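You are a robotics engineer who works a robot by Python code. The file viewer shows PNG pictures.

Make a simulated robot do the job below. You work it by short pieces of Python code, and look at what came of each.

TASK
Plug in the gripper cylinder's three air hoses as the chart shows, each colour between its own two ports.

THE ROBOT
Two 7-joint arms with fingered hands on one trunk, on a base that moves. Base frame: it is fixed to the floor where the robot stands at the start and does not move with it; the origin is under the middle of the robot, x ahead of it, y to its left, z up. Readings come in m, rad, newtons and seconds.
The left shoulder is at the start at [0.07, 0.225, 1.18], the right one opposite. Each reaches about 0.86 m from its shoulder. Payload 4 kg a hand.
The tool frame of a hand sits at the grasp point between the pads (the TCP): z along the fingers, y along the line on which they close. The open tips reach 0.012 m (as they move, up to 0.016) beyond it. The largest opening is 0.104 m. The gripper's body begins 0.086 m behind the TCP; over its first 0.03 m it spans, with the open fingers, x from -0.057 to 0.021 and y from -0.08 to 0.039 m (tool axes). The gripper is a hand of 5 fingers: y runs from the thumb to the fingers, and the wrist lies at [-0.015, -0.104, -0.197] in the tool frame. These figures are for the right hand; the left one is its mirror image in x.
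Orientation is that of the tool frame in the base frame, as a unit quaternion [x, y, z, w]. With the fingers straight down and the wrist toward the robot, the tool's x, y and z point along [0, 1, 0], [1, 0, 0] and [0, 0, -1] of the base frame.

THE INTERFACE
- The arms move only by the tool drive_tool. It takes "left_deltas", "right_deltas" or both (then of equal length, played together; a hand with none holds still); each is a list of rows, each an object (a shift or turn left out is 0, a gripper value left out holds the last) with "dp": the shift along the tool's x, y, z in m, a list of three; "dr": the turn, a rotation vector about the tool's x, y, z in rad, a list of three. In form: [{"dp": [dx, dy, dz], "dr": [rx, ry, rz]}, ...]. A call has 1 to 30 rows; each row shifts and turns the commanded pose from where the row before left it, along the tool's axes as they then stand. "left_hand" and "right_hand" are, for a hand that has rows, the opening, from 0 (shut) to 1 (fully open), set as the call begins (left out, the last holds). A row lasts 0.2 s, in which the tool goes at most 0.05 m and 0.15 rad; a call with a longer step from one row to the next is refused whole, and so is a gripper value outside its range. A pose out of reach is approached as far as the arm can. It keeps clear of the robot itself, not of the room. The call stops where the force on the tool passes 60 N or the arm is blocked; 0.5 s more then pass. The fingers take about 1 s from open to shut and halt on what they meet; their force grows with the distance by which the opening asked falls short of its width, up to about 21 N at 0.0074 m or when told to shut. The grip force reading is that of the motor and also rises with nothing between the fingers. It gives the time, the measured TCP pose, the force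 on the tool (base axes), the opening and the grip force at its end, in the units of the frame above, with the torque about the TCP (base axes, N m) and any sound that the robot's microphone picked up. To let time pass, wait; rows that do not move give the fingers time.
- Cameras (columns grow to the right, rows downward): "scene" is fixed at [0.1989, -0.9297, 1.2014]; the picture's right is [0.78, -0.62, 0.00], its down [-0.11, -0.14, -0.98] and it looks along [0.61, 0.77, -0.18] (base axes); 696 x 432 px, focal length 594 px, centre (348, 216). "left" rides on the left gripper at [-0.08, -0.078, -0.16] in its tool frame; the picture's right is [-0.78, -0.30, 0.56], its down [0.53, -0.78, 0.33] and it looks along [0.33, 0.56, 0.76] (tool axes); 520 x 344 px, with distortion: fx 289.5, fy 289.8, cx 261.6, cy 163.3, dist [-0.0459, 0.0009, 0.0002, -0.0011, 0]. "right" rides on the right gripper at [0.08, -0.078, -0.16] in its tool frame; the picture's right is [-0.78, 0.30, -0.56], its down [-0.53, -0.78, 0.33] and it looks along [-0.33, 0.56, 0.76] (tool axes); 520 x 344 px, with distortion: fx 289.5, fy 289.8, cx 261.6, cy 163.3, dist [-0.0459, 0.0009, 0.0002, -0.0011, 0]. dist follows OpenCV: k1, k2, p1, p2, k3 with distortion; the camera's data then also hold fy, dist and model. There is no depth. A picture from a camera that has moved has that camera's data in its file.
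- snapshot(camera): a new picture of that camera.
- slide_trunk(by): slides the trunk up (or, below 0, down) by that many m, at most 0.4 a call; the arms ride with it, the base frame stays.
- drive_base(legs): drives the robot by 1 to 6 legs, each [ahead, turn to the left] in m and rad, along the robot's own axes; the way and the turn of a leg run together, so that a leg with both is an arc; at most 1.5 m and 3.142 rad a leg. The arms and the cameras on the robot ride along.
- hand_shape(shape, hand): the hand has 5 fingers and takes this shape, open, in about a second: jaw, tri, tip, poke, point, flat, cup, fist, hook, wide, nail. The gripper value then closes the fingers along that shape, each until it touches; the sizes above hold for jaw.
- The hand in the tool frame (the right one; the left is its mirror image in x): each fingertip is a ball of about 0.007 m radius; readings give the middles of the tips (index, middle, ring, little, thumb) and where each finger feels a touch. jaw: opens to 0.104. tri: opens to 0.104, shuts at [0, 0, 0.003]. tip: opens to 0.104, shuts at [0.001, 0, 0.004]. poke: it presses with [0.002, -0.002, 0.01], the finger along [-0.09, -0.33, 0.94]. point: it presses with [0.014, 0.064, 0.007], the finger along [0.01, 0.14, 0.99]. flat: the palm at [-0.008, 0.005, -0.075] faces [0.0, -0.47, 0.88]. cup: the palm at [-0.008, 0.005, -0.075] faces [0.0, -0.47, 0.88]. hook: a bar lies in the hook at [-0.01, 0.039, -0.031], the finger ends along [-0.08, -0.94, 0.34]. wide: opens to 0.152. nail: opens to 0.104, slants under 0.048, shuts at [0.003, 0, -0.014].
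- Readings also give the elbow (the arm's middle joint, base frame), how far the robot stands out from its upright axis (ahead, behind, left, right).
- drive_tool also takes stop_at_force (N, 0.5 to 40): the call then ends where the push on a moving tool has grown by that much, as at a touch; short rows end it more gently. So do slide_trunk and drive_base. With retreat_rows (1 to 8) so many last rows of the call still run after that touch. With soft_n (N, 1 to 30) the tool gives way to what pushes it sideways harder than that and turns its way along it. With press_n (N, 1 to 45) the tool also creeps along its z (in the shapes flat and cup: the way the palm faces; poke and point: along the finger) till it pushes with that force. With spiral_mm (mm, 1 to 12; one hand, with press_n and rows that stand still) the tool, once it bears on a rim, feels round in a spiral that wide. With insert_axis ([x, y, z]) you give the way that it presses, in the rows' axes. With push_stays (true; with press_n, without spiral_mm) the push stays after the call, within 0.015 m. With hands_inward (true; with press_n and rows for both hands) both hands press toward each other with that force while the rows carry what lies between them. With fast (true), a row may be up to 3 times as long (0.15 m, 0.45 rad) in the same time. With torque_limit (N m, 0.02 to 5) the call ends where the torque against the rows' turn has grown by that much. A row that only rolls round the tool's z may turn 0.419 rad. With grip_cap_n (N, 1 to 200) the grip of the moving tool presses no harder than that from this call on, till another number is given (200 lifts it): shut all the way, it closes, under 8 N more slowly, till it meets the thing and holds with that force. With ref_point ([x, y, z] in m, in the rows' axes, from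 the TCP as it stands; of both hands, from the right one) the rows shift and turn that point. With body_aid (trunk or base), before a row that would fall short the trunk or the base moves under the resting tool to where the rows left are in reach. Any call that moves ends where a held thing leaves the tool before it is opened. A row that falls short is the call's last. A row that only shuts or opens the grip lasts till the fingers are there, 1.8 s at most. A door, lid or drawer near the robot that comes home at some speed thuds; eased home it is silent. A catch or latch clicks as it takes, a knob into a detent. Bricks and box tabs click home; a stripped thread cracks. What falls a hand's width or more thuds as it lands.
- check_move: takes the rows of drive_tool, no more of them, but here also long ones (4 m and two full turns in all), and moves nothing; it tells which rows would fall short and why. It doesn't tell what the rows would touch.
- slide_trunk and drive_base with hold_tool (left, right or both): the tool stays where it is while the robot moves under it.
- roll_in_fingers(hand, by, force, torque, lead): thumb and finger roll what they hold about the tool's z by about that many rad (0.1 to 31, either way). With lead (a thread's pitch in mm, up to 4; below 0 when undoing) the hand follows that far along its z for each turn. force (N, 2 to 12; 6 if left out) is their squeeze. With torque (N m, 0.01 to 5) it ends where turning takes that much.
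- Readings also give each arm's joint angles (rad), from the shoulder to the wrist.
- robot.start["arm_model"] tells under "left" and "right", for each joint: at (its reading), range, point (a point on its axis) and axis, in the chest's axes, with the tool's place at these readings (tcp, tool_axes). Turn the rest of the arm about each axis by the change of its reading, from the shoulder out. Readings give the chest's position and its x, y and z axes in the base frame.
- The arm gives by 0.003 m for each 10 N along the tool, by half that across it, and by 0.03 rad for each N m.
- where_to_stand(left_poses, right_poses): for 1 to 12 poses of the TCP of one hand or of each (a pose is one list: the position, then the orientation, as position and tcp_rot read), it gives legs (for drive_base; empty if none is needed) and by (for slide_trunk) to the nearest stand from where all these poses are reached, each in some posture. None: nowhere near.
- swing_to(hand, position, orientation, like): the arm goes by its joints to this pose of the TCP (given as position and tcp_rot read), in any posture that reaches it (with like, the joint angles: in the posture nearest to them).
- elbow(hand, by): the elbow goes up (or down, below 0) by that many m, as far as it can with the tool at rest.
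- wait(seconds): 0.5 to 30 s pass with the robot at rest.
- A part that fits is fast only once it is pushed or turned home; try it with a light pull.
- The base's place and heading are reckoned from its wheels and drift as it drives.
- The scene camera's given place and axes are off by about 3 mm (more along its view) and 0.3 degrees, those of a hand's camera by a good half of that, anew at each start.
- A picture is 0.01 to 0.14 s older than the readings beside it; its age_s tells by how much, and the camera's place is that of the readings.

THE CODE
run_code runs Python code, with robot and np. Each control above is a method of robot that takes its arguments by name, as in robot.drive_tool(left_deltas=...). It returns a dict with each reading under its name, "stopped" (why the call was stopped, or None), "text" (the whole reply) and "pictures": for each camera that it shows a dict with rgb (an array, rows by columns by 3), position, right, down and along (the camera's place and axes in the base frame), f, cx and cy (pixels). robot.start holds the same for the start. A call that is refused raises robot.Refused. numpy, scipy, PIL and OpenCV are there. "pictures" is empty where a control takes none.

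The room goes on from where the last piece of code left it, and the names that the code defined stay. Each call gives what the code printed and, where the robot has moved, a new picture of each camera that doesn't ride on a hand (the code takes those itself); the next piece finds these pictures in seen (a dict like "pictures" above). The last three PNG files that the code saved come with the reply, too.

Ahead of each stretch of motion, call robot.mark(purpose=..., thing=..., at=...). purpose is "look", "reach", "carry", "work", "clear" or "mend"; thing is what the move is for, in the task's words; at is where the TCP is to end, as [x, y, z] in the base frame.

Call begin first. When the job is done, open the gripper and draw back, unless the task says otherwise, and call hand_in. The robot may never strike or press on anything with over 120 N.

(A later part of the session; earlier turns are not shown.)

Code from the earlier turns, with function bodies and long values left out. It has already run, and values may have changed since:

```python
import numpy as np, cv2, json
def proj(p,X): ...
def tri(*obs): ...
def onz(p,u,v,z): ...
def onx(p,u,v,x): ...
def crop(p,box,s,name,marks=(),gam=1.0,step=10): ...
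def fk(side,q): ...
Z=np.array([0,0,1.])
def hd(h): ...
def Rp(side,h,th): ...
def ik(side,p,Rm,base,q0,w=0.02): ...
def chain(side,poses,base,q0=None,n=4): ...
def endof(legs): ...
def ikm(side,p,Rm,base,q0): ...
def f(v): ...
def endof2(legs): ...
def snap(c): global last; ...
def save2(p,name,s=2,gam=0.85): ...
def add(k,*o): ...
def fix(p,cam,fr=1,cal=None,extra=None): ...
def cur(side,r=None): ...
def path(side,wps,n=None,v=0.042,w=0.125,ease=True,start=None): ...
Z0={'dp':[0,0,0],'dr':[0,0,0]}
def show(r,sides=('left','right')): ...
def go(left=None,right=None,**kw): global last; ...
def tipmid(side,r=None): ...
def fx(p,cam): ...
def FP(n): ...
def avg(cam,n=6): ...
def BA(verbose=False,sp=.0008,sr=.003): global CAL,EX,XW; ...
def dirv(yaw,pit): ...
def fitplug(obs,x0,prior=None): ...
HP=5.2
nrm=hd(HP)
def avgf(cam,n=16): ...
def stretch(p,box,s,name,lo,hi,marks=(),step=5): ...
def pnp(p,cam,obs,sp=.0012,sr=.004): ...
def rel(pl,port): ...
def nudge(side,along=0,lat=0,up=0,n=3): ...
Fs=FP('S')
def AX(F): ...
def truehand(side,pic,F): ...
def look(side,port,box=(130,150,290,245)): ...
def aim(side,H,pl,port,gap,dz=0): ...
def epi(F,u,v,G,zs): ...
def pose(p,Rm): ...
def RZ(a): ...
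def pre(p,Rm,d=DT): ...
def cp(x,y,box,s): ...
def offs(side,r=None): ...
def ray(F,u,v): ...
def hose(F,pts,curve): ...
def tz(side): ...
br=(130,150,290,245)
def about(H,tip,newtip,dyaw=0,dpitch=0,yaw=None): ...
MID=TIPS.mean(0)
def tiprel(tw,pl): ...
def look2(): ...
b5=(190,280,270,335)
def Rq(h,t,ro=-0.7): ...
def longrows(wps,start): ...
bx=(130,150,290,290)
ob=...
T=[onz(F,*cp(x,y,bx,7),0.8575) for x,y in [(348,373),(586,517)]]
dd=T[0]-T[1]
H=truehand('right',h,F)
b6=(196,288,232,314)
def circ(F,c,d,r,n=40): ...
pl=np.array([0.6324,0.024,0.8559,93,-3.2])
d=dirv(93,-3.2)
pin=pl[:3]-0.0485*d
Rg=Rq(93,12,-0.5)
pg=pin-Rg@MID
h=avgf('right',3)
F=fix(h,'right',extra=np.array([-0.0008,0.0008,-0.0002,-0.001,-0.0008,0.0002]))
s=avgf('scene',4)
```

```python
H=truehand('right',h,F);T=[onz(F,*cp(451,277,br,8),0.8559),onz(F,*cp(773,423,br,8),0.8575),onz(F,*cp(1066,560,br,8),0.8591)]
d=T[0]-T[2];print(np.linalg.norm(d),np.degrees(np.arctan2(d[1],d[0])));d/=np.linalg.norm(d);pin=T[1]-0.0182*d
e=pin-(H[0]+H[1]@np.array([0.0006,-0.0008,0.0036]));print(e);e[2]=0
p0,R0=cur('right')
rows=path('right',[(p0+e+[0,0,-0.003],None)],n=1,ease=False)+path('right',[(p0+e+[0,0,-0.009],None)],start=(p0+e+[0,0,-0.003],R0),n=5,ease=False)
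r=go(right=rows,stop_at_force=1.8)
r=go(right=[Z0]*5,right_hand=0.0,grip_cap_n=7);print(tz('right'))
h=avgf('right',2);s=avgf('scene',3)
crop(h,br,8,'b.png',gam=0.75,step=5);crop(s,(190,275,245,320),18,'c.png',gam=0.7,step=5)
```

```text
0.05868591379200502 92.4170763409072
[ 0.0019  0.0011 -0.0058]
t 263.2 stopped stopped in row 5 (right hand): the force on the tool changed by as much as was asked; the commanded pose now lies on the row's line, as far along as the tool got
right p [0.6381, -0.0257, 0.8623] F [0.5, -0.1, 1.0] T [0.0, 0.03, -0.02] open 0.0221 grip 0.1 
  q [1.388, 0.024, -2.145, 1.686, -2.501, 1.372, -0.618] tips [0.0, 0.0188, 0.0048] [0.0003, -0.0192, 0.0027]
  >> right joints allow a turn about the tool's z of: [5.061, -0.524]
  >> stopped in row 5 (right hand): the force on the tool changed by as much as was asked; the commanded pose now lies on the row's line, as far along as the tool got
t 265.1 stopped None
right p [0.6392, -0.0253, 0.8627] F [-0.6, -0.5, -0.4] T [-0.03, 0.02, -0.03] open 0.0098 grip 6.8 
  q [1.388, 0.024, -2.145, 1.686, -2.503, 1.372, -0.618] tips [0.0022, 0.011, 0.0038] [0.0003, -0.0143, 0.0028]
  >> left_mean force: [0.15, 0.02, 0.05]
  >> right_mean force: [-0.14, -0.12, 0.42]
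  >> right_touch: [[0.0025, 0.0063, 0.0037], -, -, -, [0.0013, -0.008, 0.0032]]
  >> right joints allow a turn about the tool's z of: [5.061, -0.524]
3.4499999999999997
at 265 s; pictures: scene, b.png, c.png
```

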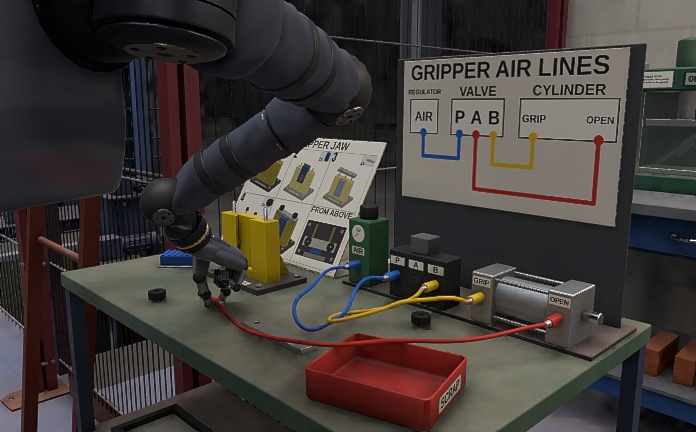

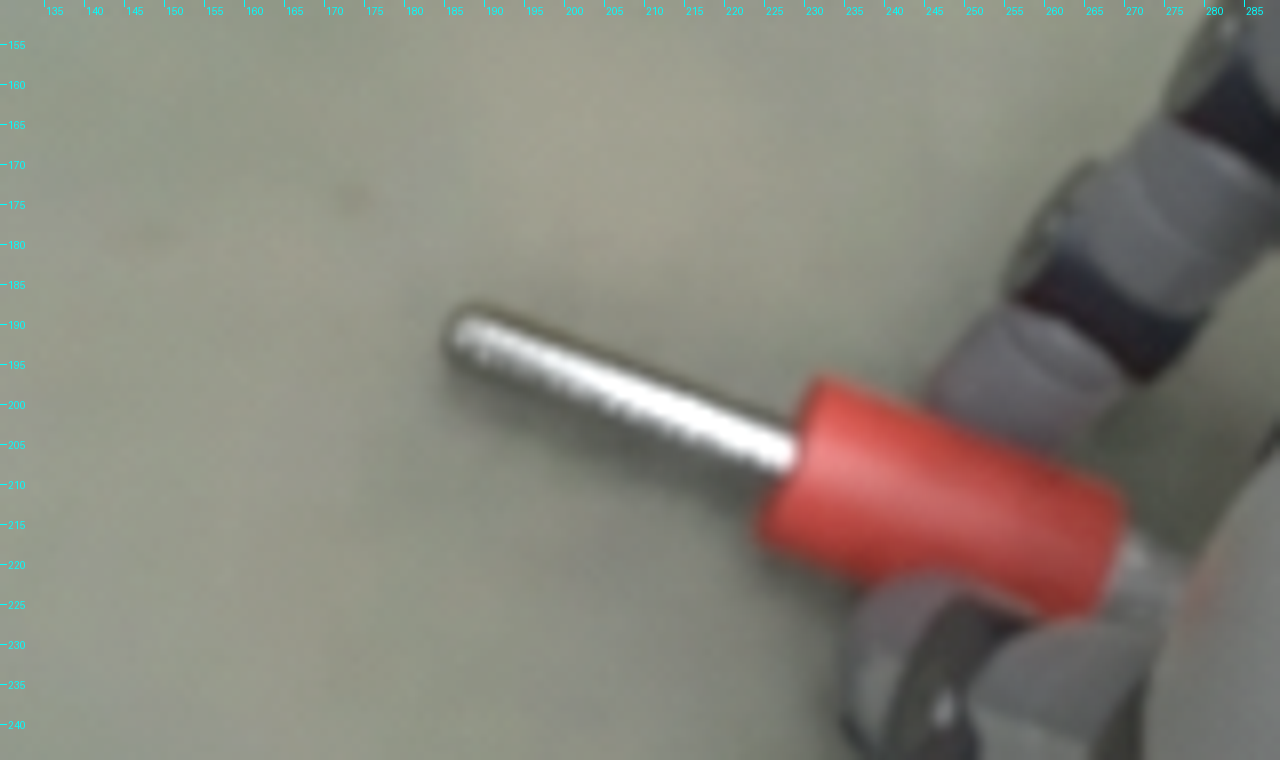

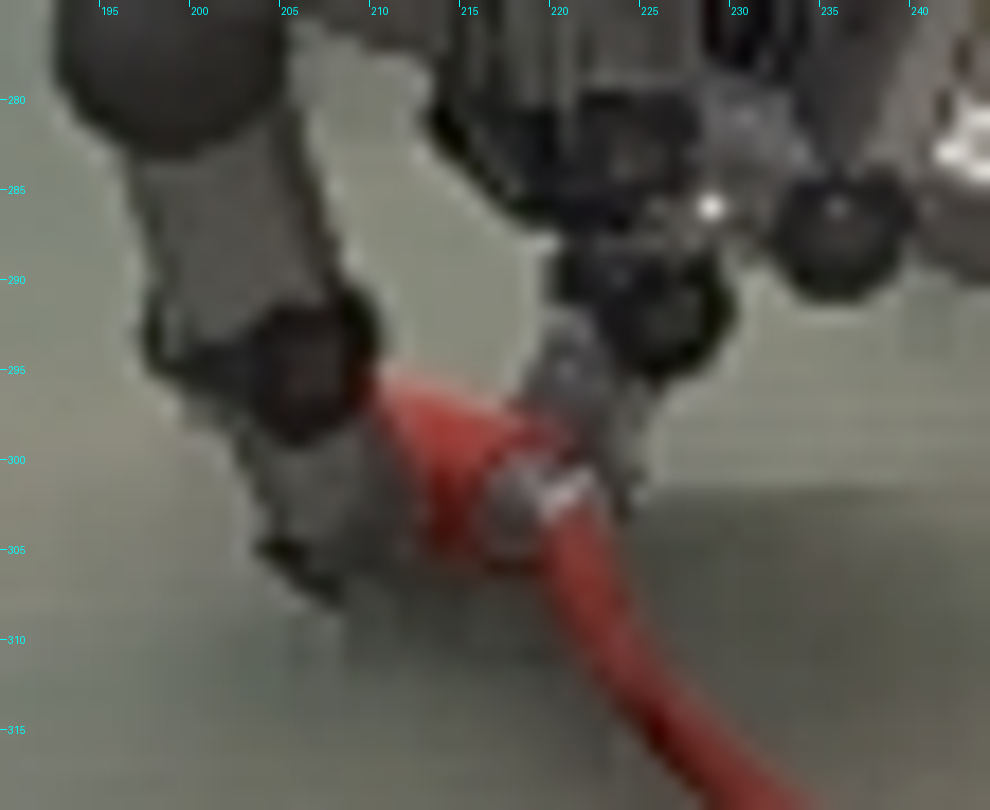

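```python
p0,R0=cur('right');Rt=Rq(HP-2,13,-0.5)
pt=XW['A']-0.010*nrm-0.047*hd(HP-1)-Rt@np.array([0.0005,-0.001,0.0034])-np.array([0.0008,0.001,-0.0005])
rows=path('right',[(p0+[0.002,-0.006,0.03],Rq(90,13)),((0.665,-0.085,0.965),Rq(72,16)),((0.745,-0.20,0.97),Rq(33,16)),(pt-0.03*nrm+0.02*Z,Rq(8,14)),(pt,Rt)],v=0.045,w=0.135)
c=robot.check_move(right_deltas=rows)['text'];print(len(rows),c[:100],pt)
bA=(378,262,434,298)
def look3():
    h=avgf('right',2);s=avgf('scene',3);F0=fx(h,'right')
    crop(h,(60,60,300,300),4,'a.png',gam=0.75,step=10,marks=[proj(F0,XW[k]) for k in ('A',)]+[proj(F0,XW[k]-0.028*nrm) for k in ('P','B','GRIP')])
    crop(h,br,8,'b.png',gam=0.65,step=5,marks=[proj(F0,XW['A'])])
    crop(s,bA,22,'c.png',gam=0.6,step=5,marks=[proj(Fs,XW['A']-d*nrm) for d in (0,0.01,0.04,0.068)])
    print({k:np.round(proj(F0,XW[k]-(0 if k=='A' else 0.028)*nrm),1).tolist() for k in ('A','P','B','GRIP')});return h,s
if c.startswith('every'):
    robot.mark(purpose="carry",thing="red hose's second plug to port A",at=list(map(float,pt)))
    r=go(right=rows,right_hand=0.0,grip_cap_n=8);print(tz('right'))
    h,s=look3()
```

```text
15 every row is in reach
right fingertips at the last pose, as now bent (base frame): [[0.851, -0.258,  [ 0.847  -0.246   0.9038]
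t 268.6 stopped None
right p [0.8471, -0.2483, 0.9047] F [-0.2, 0.8, 0.2] T [-0.01, -0.02, 0.01] open 0.0082 grip 8.4 
  q [1.438, 0.4, -1.986, 1.347, -1.885, 1.712, -0.052] tips [0.0018, 0.0113, 0.0035] [0.0007, -0.0142, 0.002]
  >> right_touch: [[0.0009, 0.0068, 0.0042], -, -, -, [0.0014, -0.0081, 0.0045]]
  >> right joints allow a turn about the tool's z of: [3.316, -1.745]
4.35
{'A': [167.9, 182.1], 'P': [182.1, 262.0], 'B': [229.2, 150.3], 'GRIP': [261.1, 75.1]}
at 269 s; pictures: scene, a.png, b.png, c.png
```

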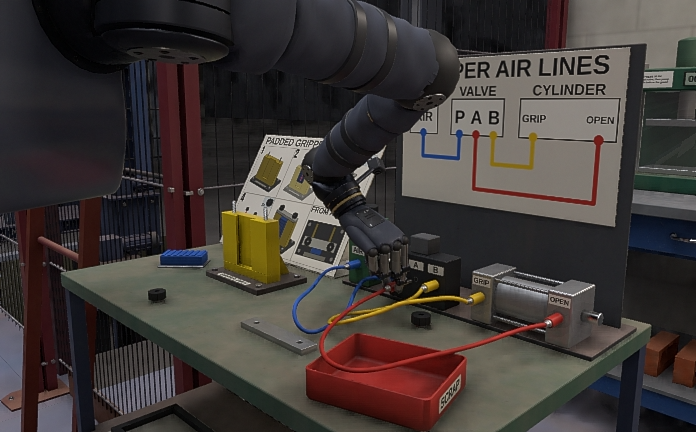

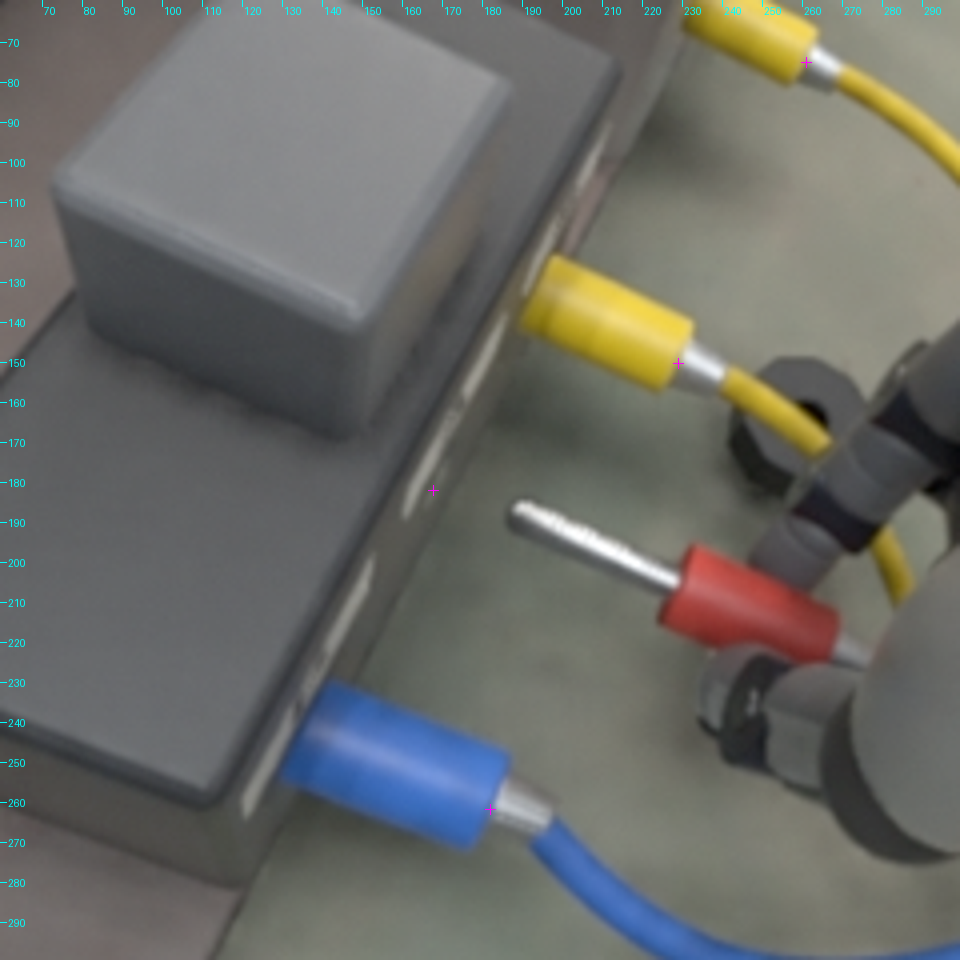

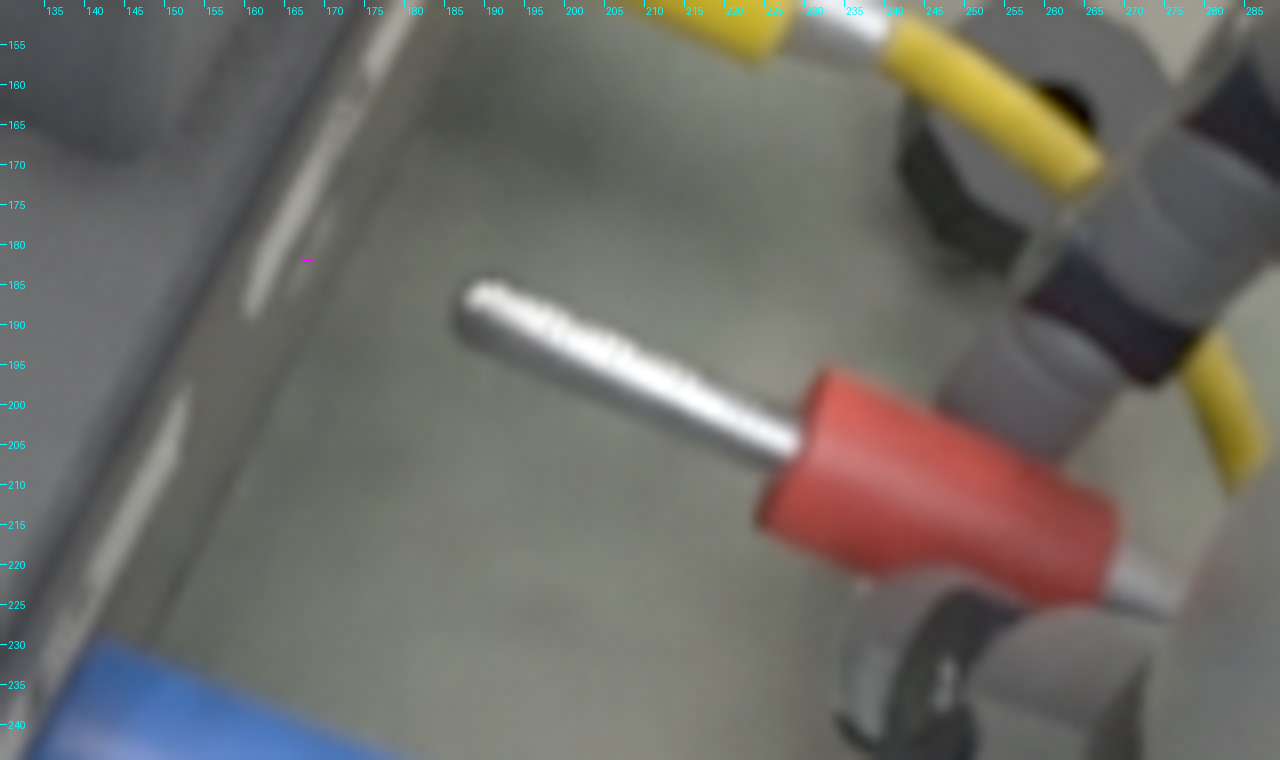

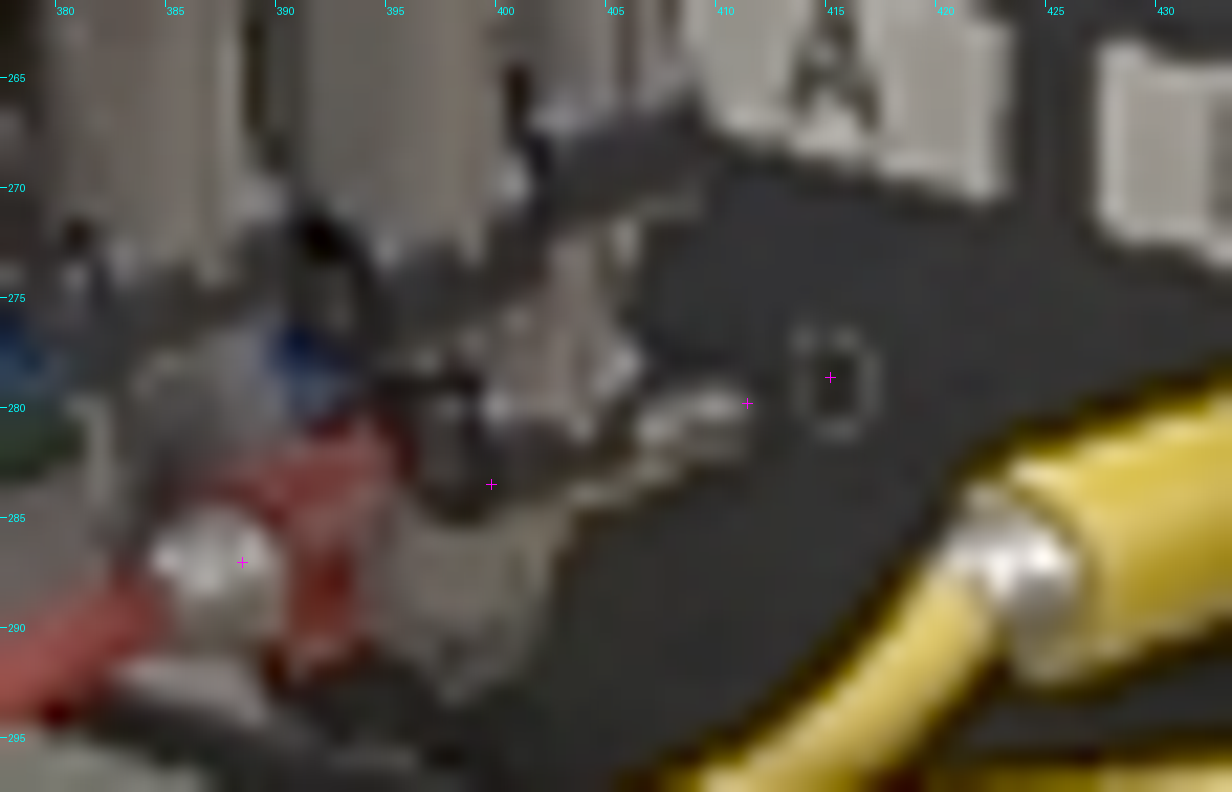

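```python
F=pnp(h,'right',[('A',168.4,181.3,.5),('P',136.4,241.75,1.),('B',193.8,132.0,1.)],sp=.002,sr=.003)
H=truehand('right',h,F);pc=H[0]+H[1]@np.array([0.001,-0.001,0.0045])
ob=[(F,0,*cp(453,303,br,8),.6,.3),(F,0.030,*cp(792,447,br,8),.6,.3),(F,0.058,*cp(1093,565,br,8),.8,.6),(Fs,0.0,*cp(752,418,bA,22),1.,.35),(Fs,0.0095,*cp(670,444,bA,22),5,.4),(Fs,0.0635,*cp(218,577,bA,22),1.5,.4)]
pl=fitplug(ob,[0.895,-0.24,0.9,4,0]);rel(pl,'A');print((pl[:3]-pc)@dirv(*pl[3:]),H[1].T@(pl[:3]-0.046*dirv(*pl[3:])-H[0]),proj(F,XW['A']),proj(Fs,XW['A']))
```

```text
pnp [-0.0001  0.0006 -0.0006 -0.0005 -0.      0.0001] res [ 0.  -0.7 -0.2  0.6  0.2  0.8]
tip [ 0.8942 -0.2418  0.8993] yaw 5.6 pitch -0.9 res [-0.1  0.4  0.3 -0.8 -0.1  0.8 -0.4 -0.1 -0.1  0.1 -0.8 -0. ]
tip rel: along -11.8 lat -1.1 up -0.8 mm; yaw err 0.4 pitch -0.9
0.04552410501228148 [ 0.0004 -0.0011  0.005 ] [168.4085 180.9653] [415.2669 278.6456]
at 269 s; pictures: none, as the robot has not moved
```

```python
robot.mark(purpose="work",thing="red hose's second plug into port A",at=[0.892,-0.242,0.904])
r=go(right=nudge('right',5,1.2,1.1,1)+nudge('right',19,0,0,4),stop_at_force=4.5);print(tz('right'))
h,s=look3()
```

```text
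t 269.9 stopped None
right p [0.8698, -0.2444, 0.9048] F [-2.8, -1.2, 0.0] T [0.0, -0.01, -0.02] open 0.0087 grip 8.5 
  q [1.435, 0.37, -1.984, 1.239, -1.887, 1.689, -0.133] tips [0.0012, 0.0116, 0.0035] [-0.0004, -0.0129, 0.0034]
  >> right_touch: [[0.0007, 0.007, 0.0041], -, -, -, [0.0003, -0.008, 0.0032]]
  >> right joints allow a turn about the tool's z of: [3.491, -1.745]
3.6500000000000004
{'A': [202.1, 192.5], 'P': [219.4, 270.8], 'B': [257.6, 160.1], 'GRIP': [283.5, 84.7]}
at 270 s; pictures: scene, a.png, b.png, c.png
```

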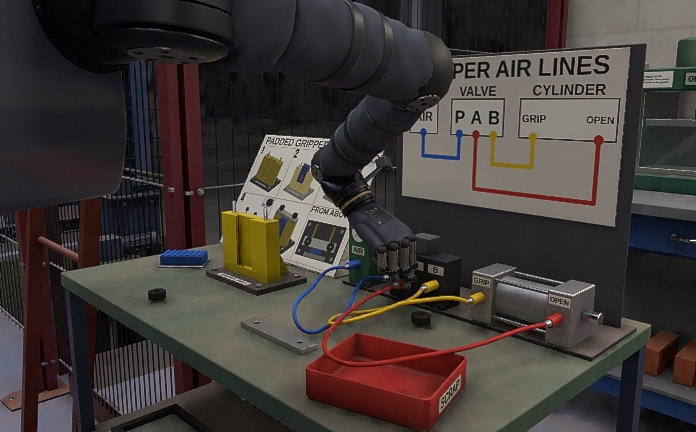

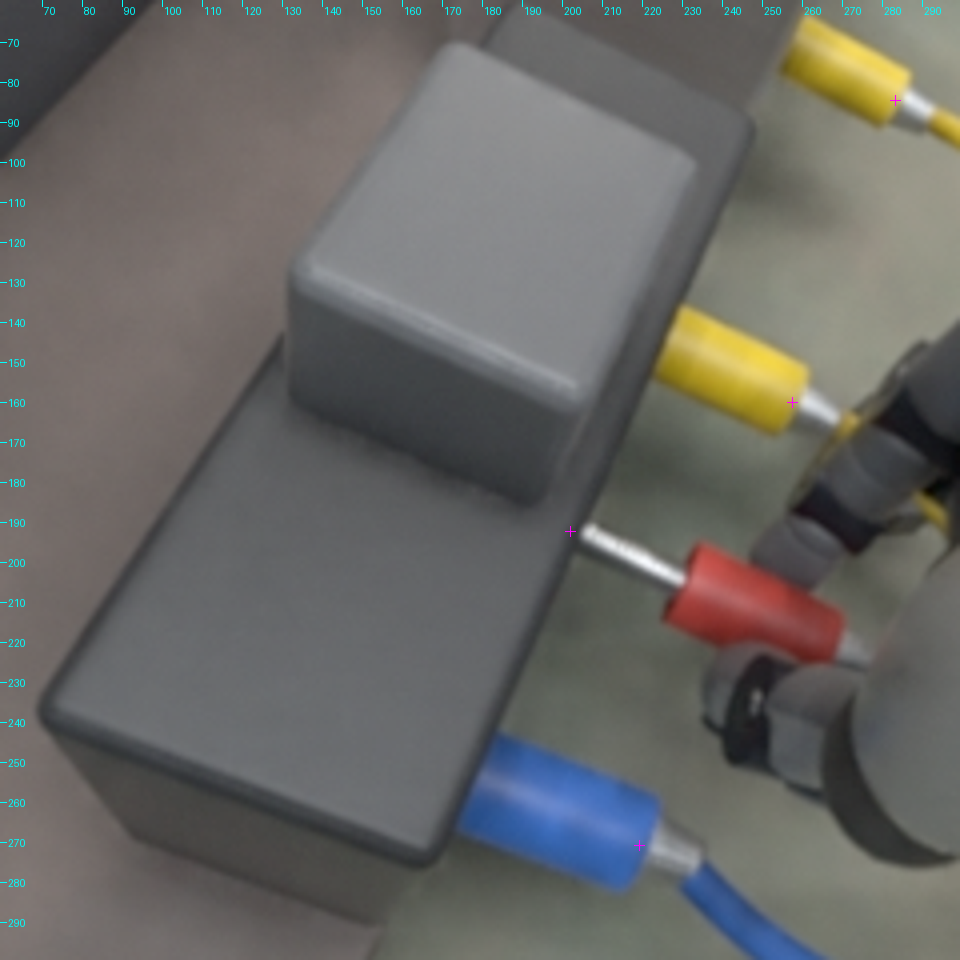

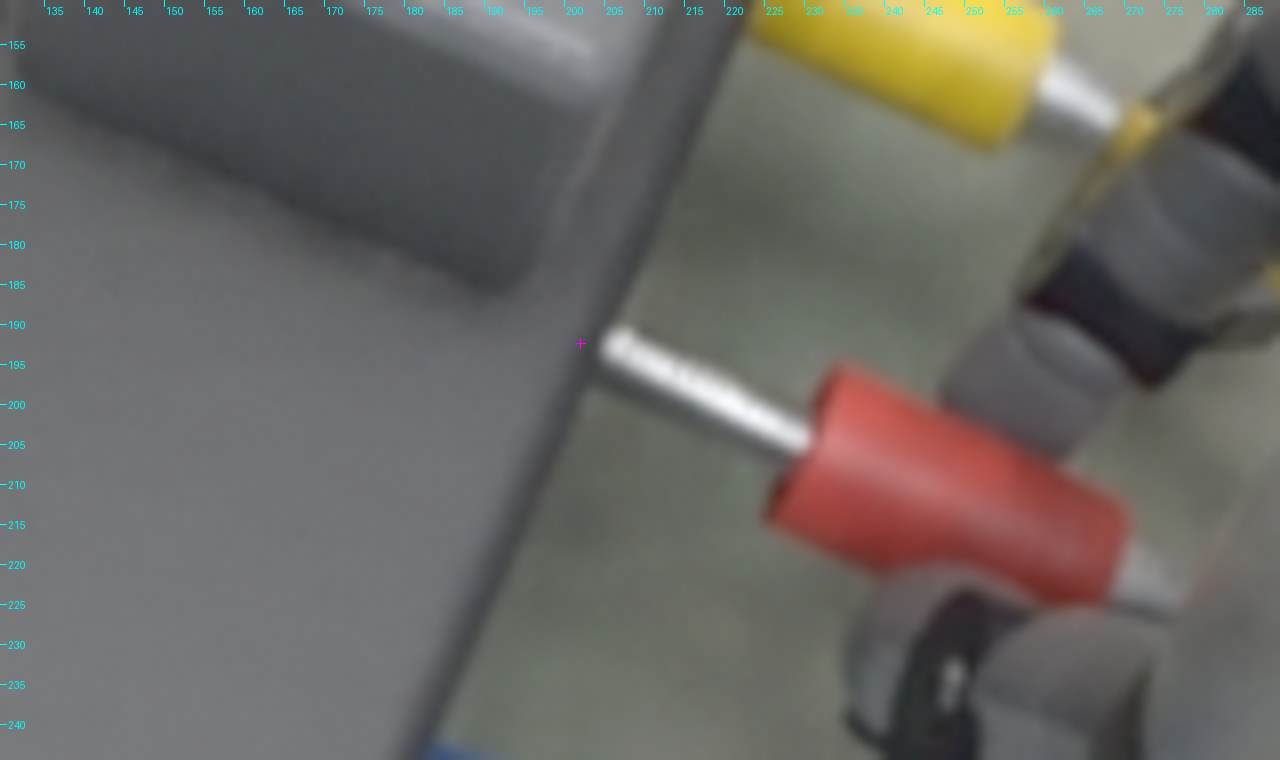

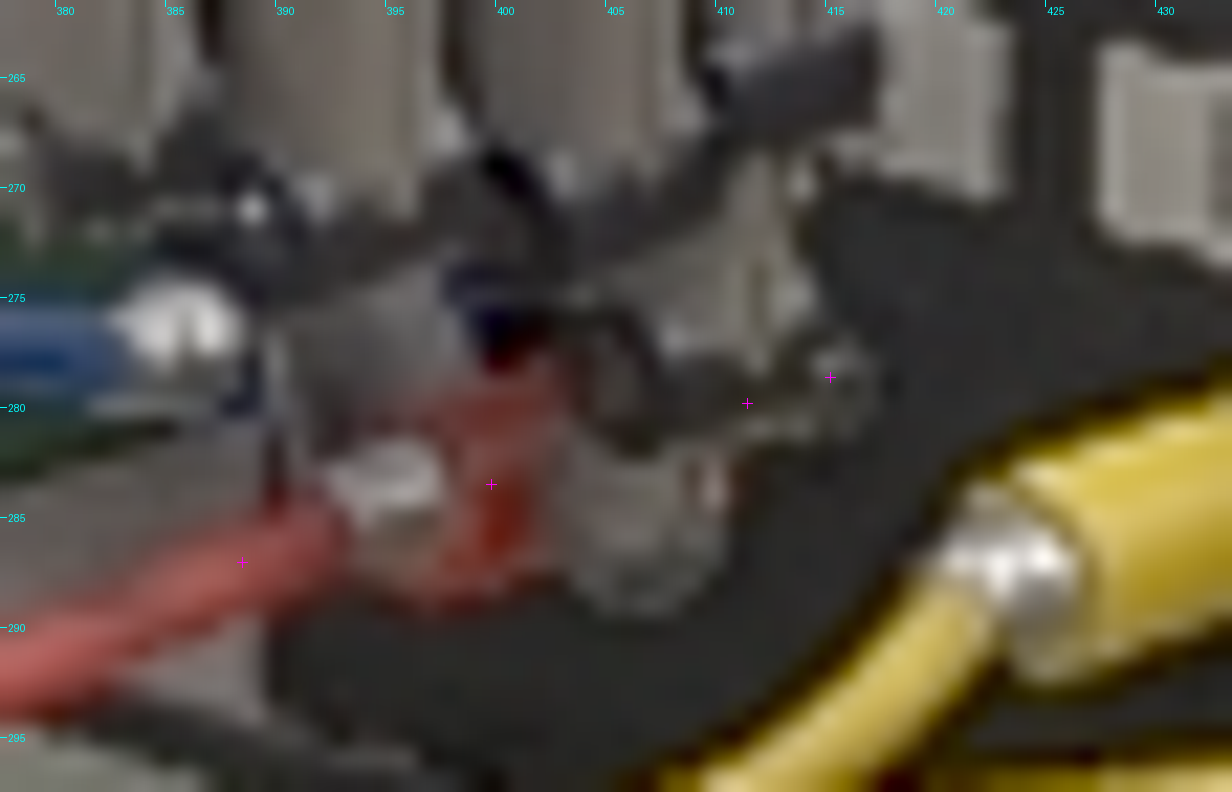

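```python
r=go(right=nudge('right',8,0,-0.8,2)+nudge('right',26,0,0,6),right_hand=0.0,grip_cap_n=200,stop_at_force=24);print(tz('right'))
h,s=look3()
```

```text
t 272.0 stopped None
right p [0.8949, -0.2415, 0.9047] F [-18.6, -4.8, 2.3] T [-0.03, 0.06, -0.21] open 0.0074 grip 21.3 
  q [1.421, 0.325, -1.981, 1.079, -1.883, 1.66, -0.244] tips [0.0012, 0.0116, 0.0035] [-0.005, -0.0101, 0.0024]
  >> right_touch: [[0.0008, 0.0084, 0.0039], -, -, -, [-0.0056, -0.0062, 0.0024]]
  >> right joints allow a turn about the tool's z of: [3.316, -1.92]
  >> heard: snap
3.15
{'A': [239.5, 209.8], 'P': [260.1, 287.4], 'B': [288.8, 176.0], 'GRIP': [308.2, 99.2]}
at 272 s; pictures: scene, a.png, b.png, c.png
```

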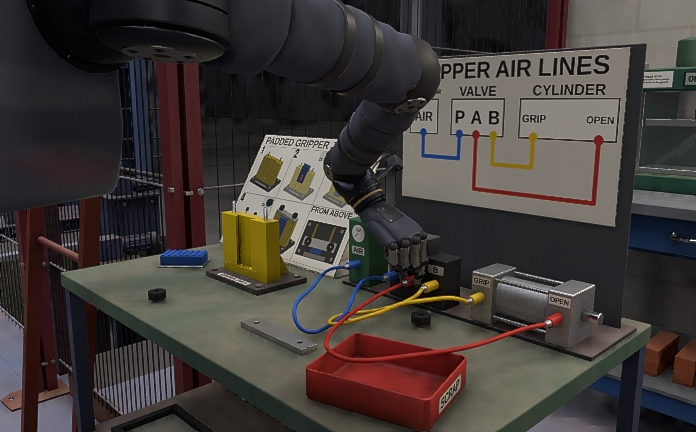

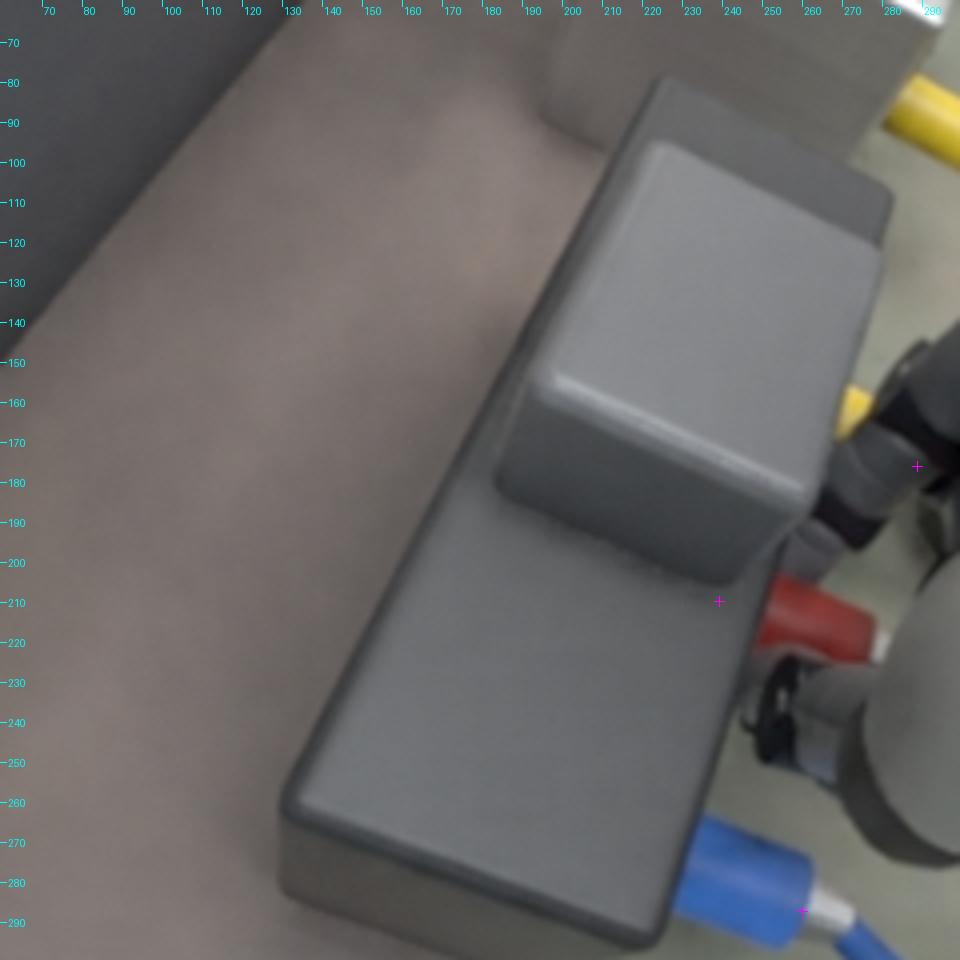

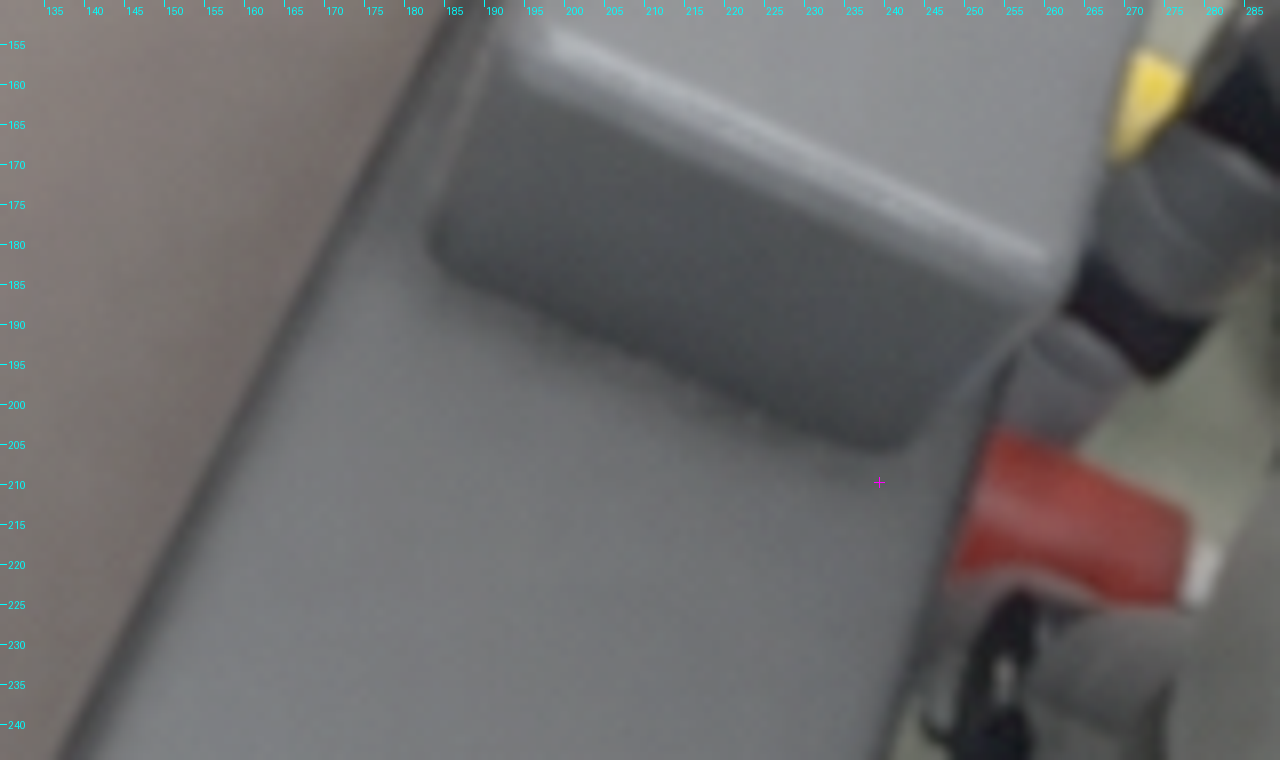

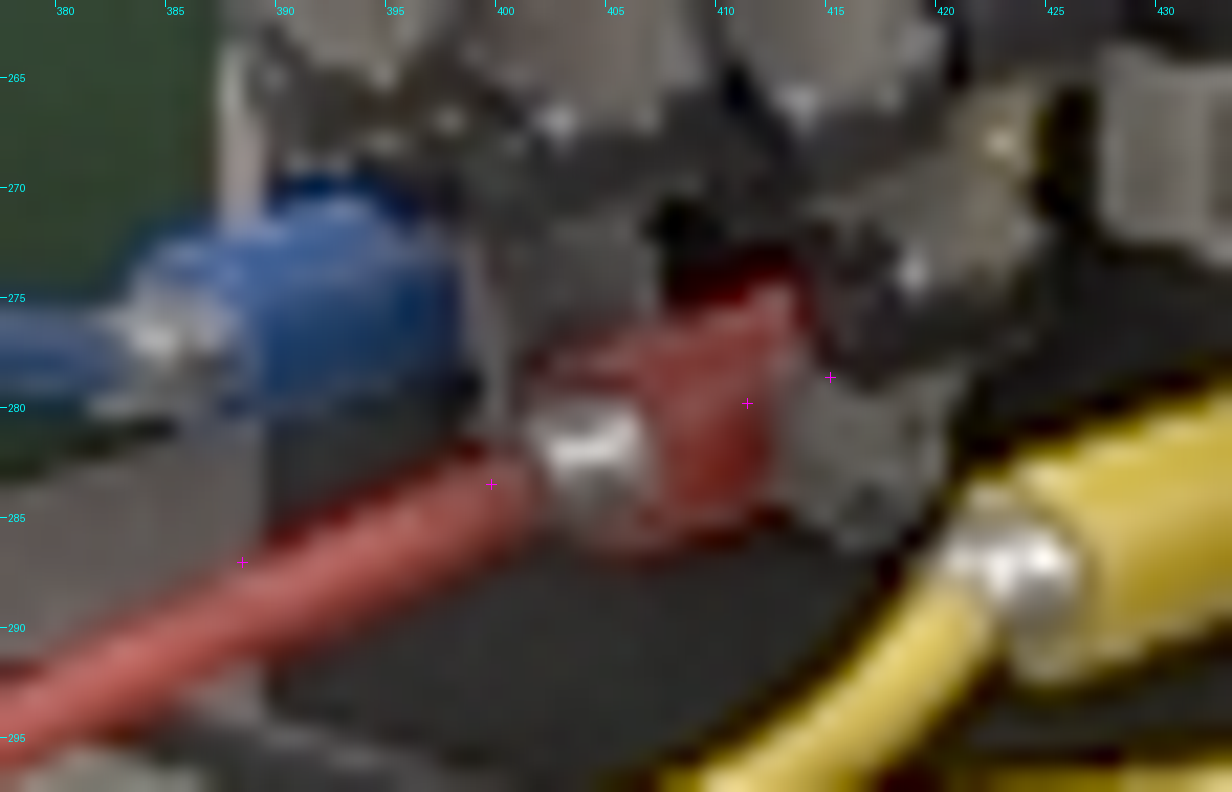

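```python
robot.mark(purpose="work",thing="red plug in port A, light pull",at=[0.89,-0.242,0.904])
r=go(right=nudge('right',-17,-0.5,0,4)+[Z0]*2)
s=avgf('scene',4);crop(s,bA,22,'a.png',gam=0.6,step=5,marks=[proj(Fs,XW['A']-d*nrm) for d in (0,0.033)])
f=np.array(r['right_mean force'])@nrm;print(f)
if f>2.5:
    robot.mark(purpose="clear",thing="red plug in port A",at=[0.70,-0.26,1.13])
    r=go(right=nudge('right',2.5,0,0,1)+[Z0],right_hand=0.22)
    p0,R0=cur('right')
    rows=path('right',[(p0+[-0.008,0,0.035],None),((0.83,-0.25,1.02),Rq(14,18,0)),((0.71,-0.26,1.13),Rq(35,26,0))])
    c=robot.check_move(right_deltas=rows)['text'];print(len(rows),c[:200])
    if c.startswith('every'):
        r=go(right=rows[:4]);r=go(right=rows[4:],right_hand=1.0) if False else r
```

```text
t 273.2 stopped None
right p [0.8924, -0.2429, 0.9038] F [7.7, 0.6, 1.3] T [0.01, -0.04, 0.0] open 0.0074 grip 21.0 
  q [1.429, 0.349, -1.983, 1.148, -1.897, 1.665, -0.194] tips [0.0012, 0.0116, 0.0035] [-0.0021, -0.0125, 0.0014]
  >> left_mean force: [-0.09, -0.19, 0.52]
  >> right_mean force: [6.35, 0.31, 1.9]
  >> right_touch: [[0.0012, 0.0082, 0.0044], -, -, -, [-0.0018, -0.0066, 0.0033]]
  >> right joints allow a turn about the tool's z of: [3.316, -2.793]
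6.351962031072723
t 274.1 stopped None
right p [0.8886, -0.2423, 0.9034] F [-0.1, -0.4, 0.2] T [0.02, -0.01, 0.0] open 0.0172 grip 0.0 
  q [1.426, 0.346, -1.983, 1.143, -1.894, 1.665, -0.199] tips [0.001, 0.0181, 0.0055] [-0.0021, -0.0173, 0.0032]
  >> right joints allow a turn about the tool's z of: [3.316, -1.92]
10 every row is in reach
right fingertips at the last pose, as now bent (base frame): [[0.725, -0.272, 1.127], [0.684, -0.275, 1.179], [0.668, -0.284, 1.177], [0.656, -0.29, 1.178], [0.702, -0.245, 1.127
t 275.5 stopped None
right p [0.8475, -0.2499, 1.0041] F [-0.4, -0.6, -0.4] T [0.01, -0.03, -0.01] open 0.0248 grip 0.1 
  q [1.637, 0.517, -1.96, 1.639, -1.906, 1.81, -0.086] tips [0.0, 0.0193, 0.0042] [-0.0004, -0.0186, 0.0033]
  >> right joints allow a turn about the tool's z of: [3.491, -2.618]
at 276 s; pictures: scene, a.png
```

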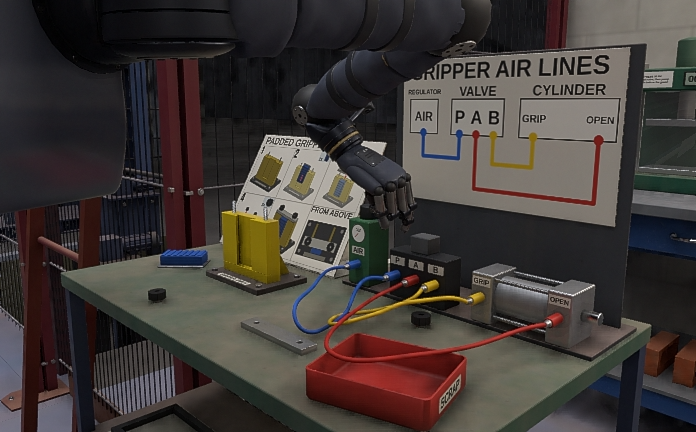

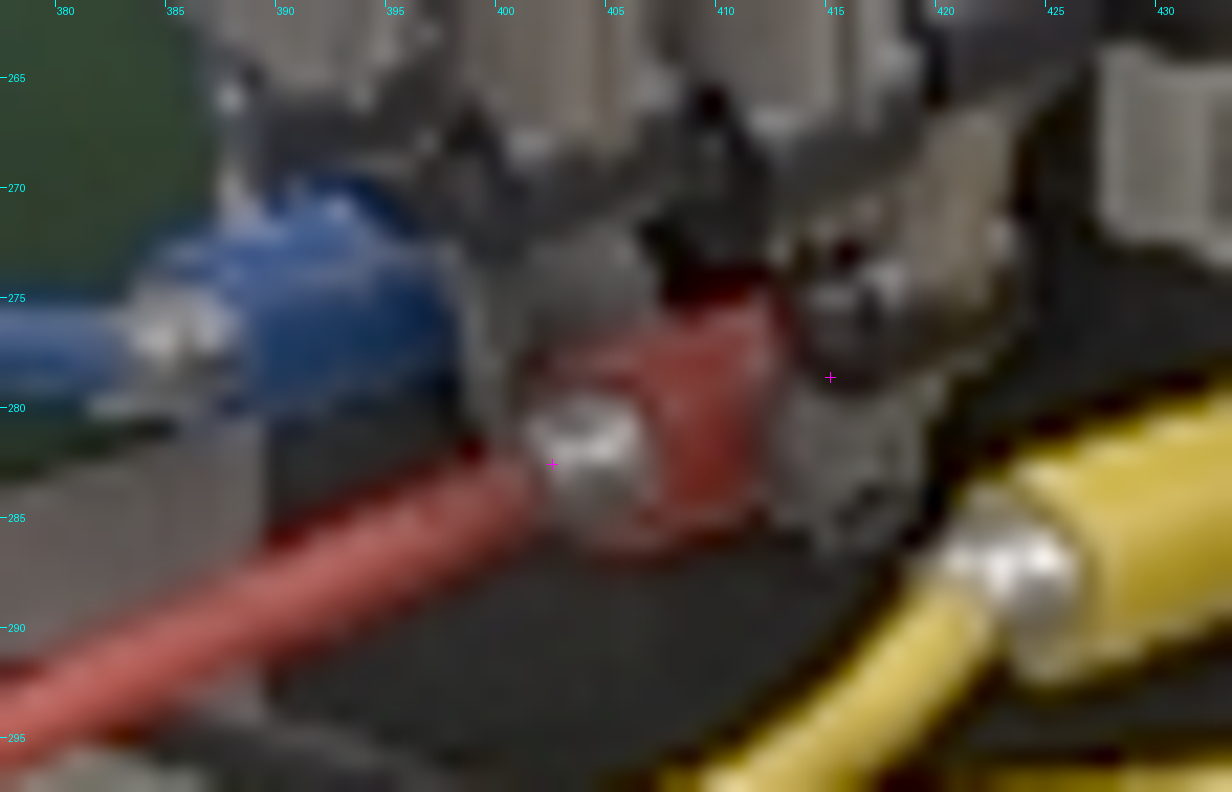

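```python
s=avgf('scene',8);s0=robot.start['pictures']['scene']
bt=(130,235,490,432)
crop(s0,bt,3,'a.png',gam=0.7,step=10);crop(s,bt,3,'b.png',gam=0.7,step=10)
now=[(356,332),(466,356),(428,400),(305.5,367.5)];st=[(364,323.5),(467.5,346.5),(427,387),(312.5,355)]
for z in (0.885,0.89):
    A0=np.array([onz(Fs,*p,z) for p in st]);A1=np.array([onz(Fs,*p,z) for p in now])
    print(z,np.round(A1-A0,3)[:,:2].tolist(),np.linalg.norm((A1-A0).mean(0)))
crop(s,(295,320,480,432),6,'c.png',gam=0.7,step=10,marks=now+st)
```

```text
0.885 [[-0.029, -0.018], [-0.024, -0.018], [-0.021, -0.021], [-0.027, -0.024]] 0.03246186077028221
0.89 [[-0.029, -0.017], [-0.024, -0.018], [-0.02, -0.021], [-0.027, -0.024]] 0.031942611660095044
at 276 s; pictures: a.png, b.png, c.png
```

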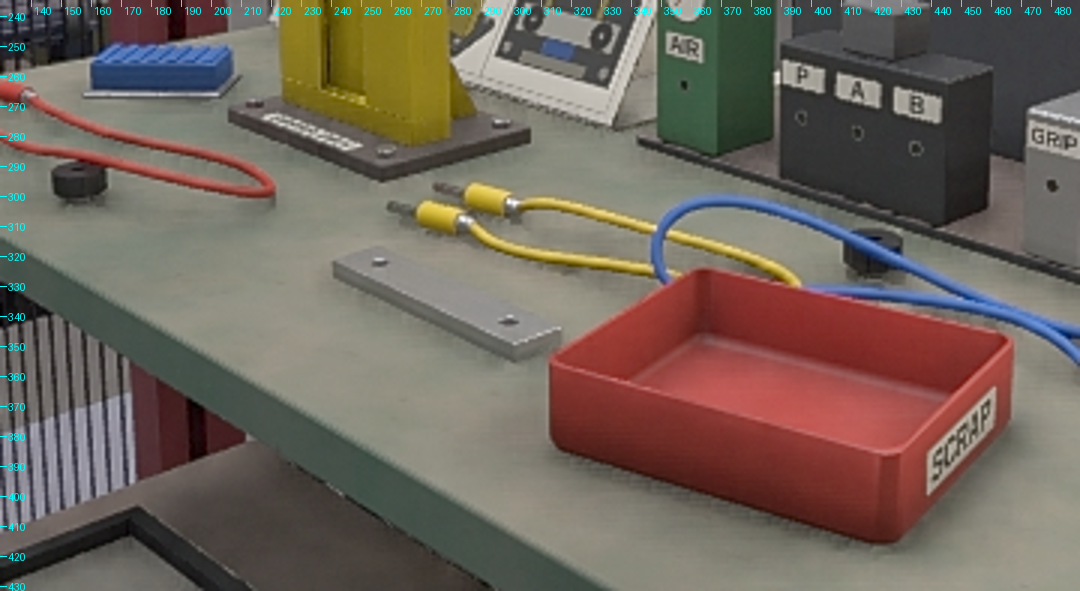

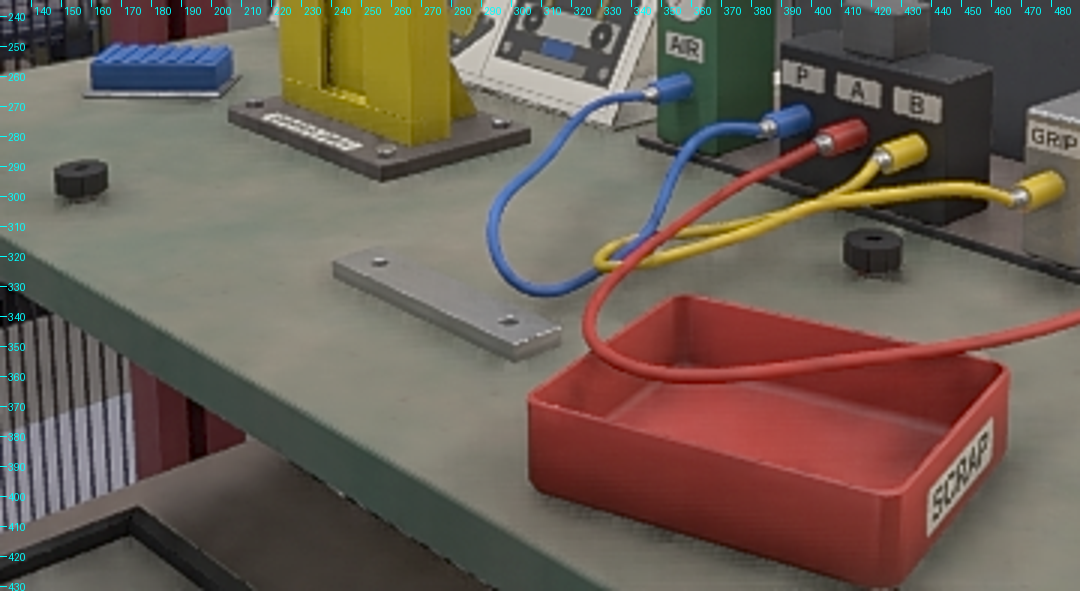

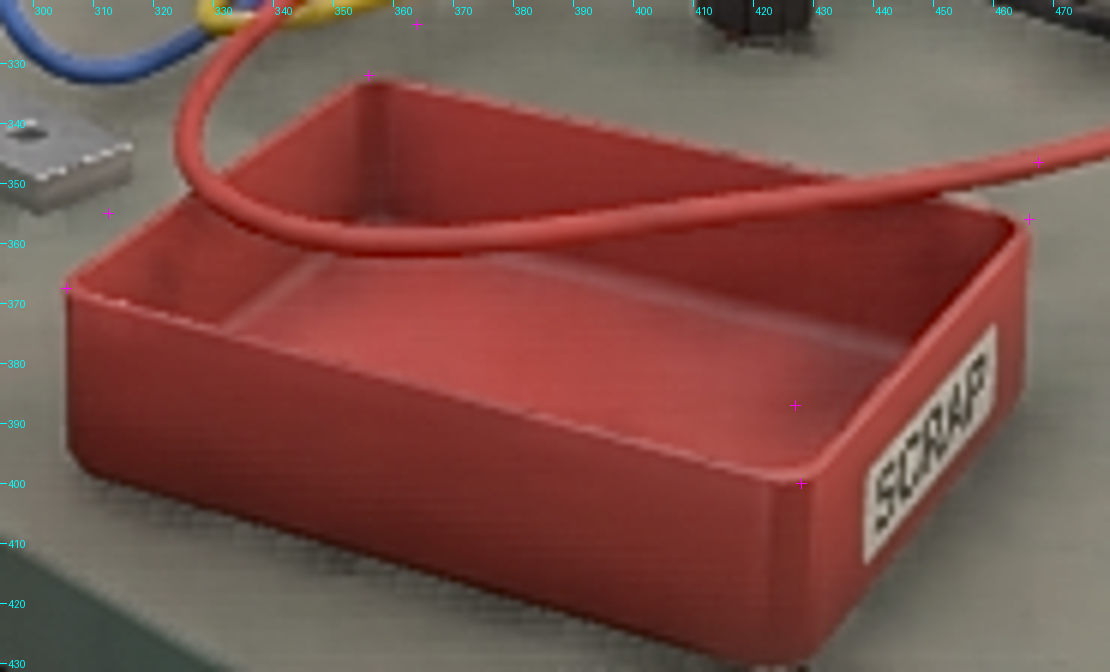

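```python
robot.mark(purpose="clear",thing="air hoses",at=[0.70,-0.26,1.14])
rows=path('right',[((0.70,-0.26,1.14),Rq(35,26,0))])
r=go(right=rows,left=[Z0]*len(rows),right_hand=1.0,left_hand=1.0)
h=avgf('right',4);s=avgf('scene',10)
crop(h,(0,0,520,344),2,'a.png',gam=0.75,step=50)
crop(s,(330,235,610,345),5,'b.png',gam=0.7,step=20)
crop(s,(390,40,650,235),4,'c.png',gam=0.9,step=50)
print(r['left_opening'],r['right_opening'])
```

```text
t 277.5 stopped None
left p [0.375, 0.2744, 1.1545] F [0.1, 0.1, 0.5] T [-0.02, -0.03, -0.04] open 0.0952 grip 0.0 
  q [2.7, 1.45, -2.524, 2.353, -1.937, 2.005, -0.752] tips [0.0001, 0.0545, 0.0036] [0.0009, -0.0587, 0.0028]
right p [0.6965, -0.2565, 1.1423] F [0.1, 0.3, 0.2] T [0.0, -0.01, -0.04] open 0.1009 grip 0.0 
  q [2.183, 0.504, -2.061, 2.388, -1.679, 1.763, 0.178] tips [-0.0002, 0.0573, 0.0031] [-0.0001, -0.06, 0.0024]
  >> left joints allow a turn about the tool's z of: [1.745, -4.363]
  >> right joints allow a turn about the tool's z of: [3.665, -0.349]
0.0952 0.1009
at 279 s; pictures: scene, a.png, b.png, c.png
```

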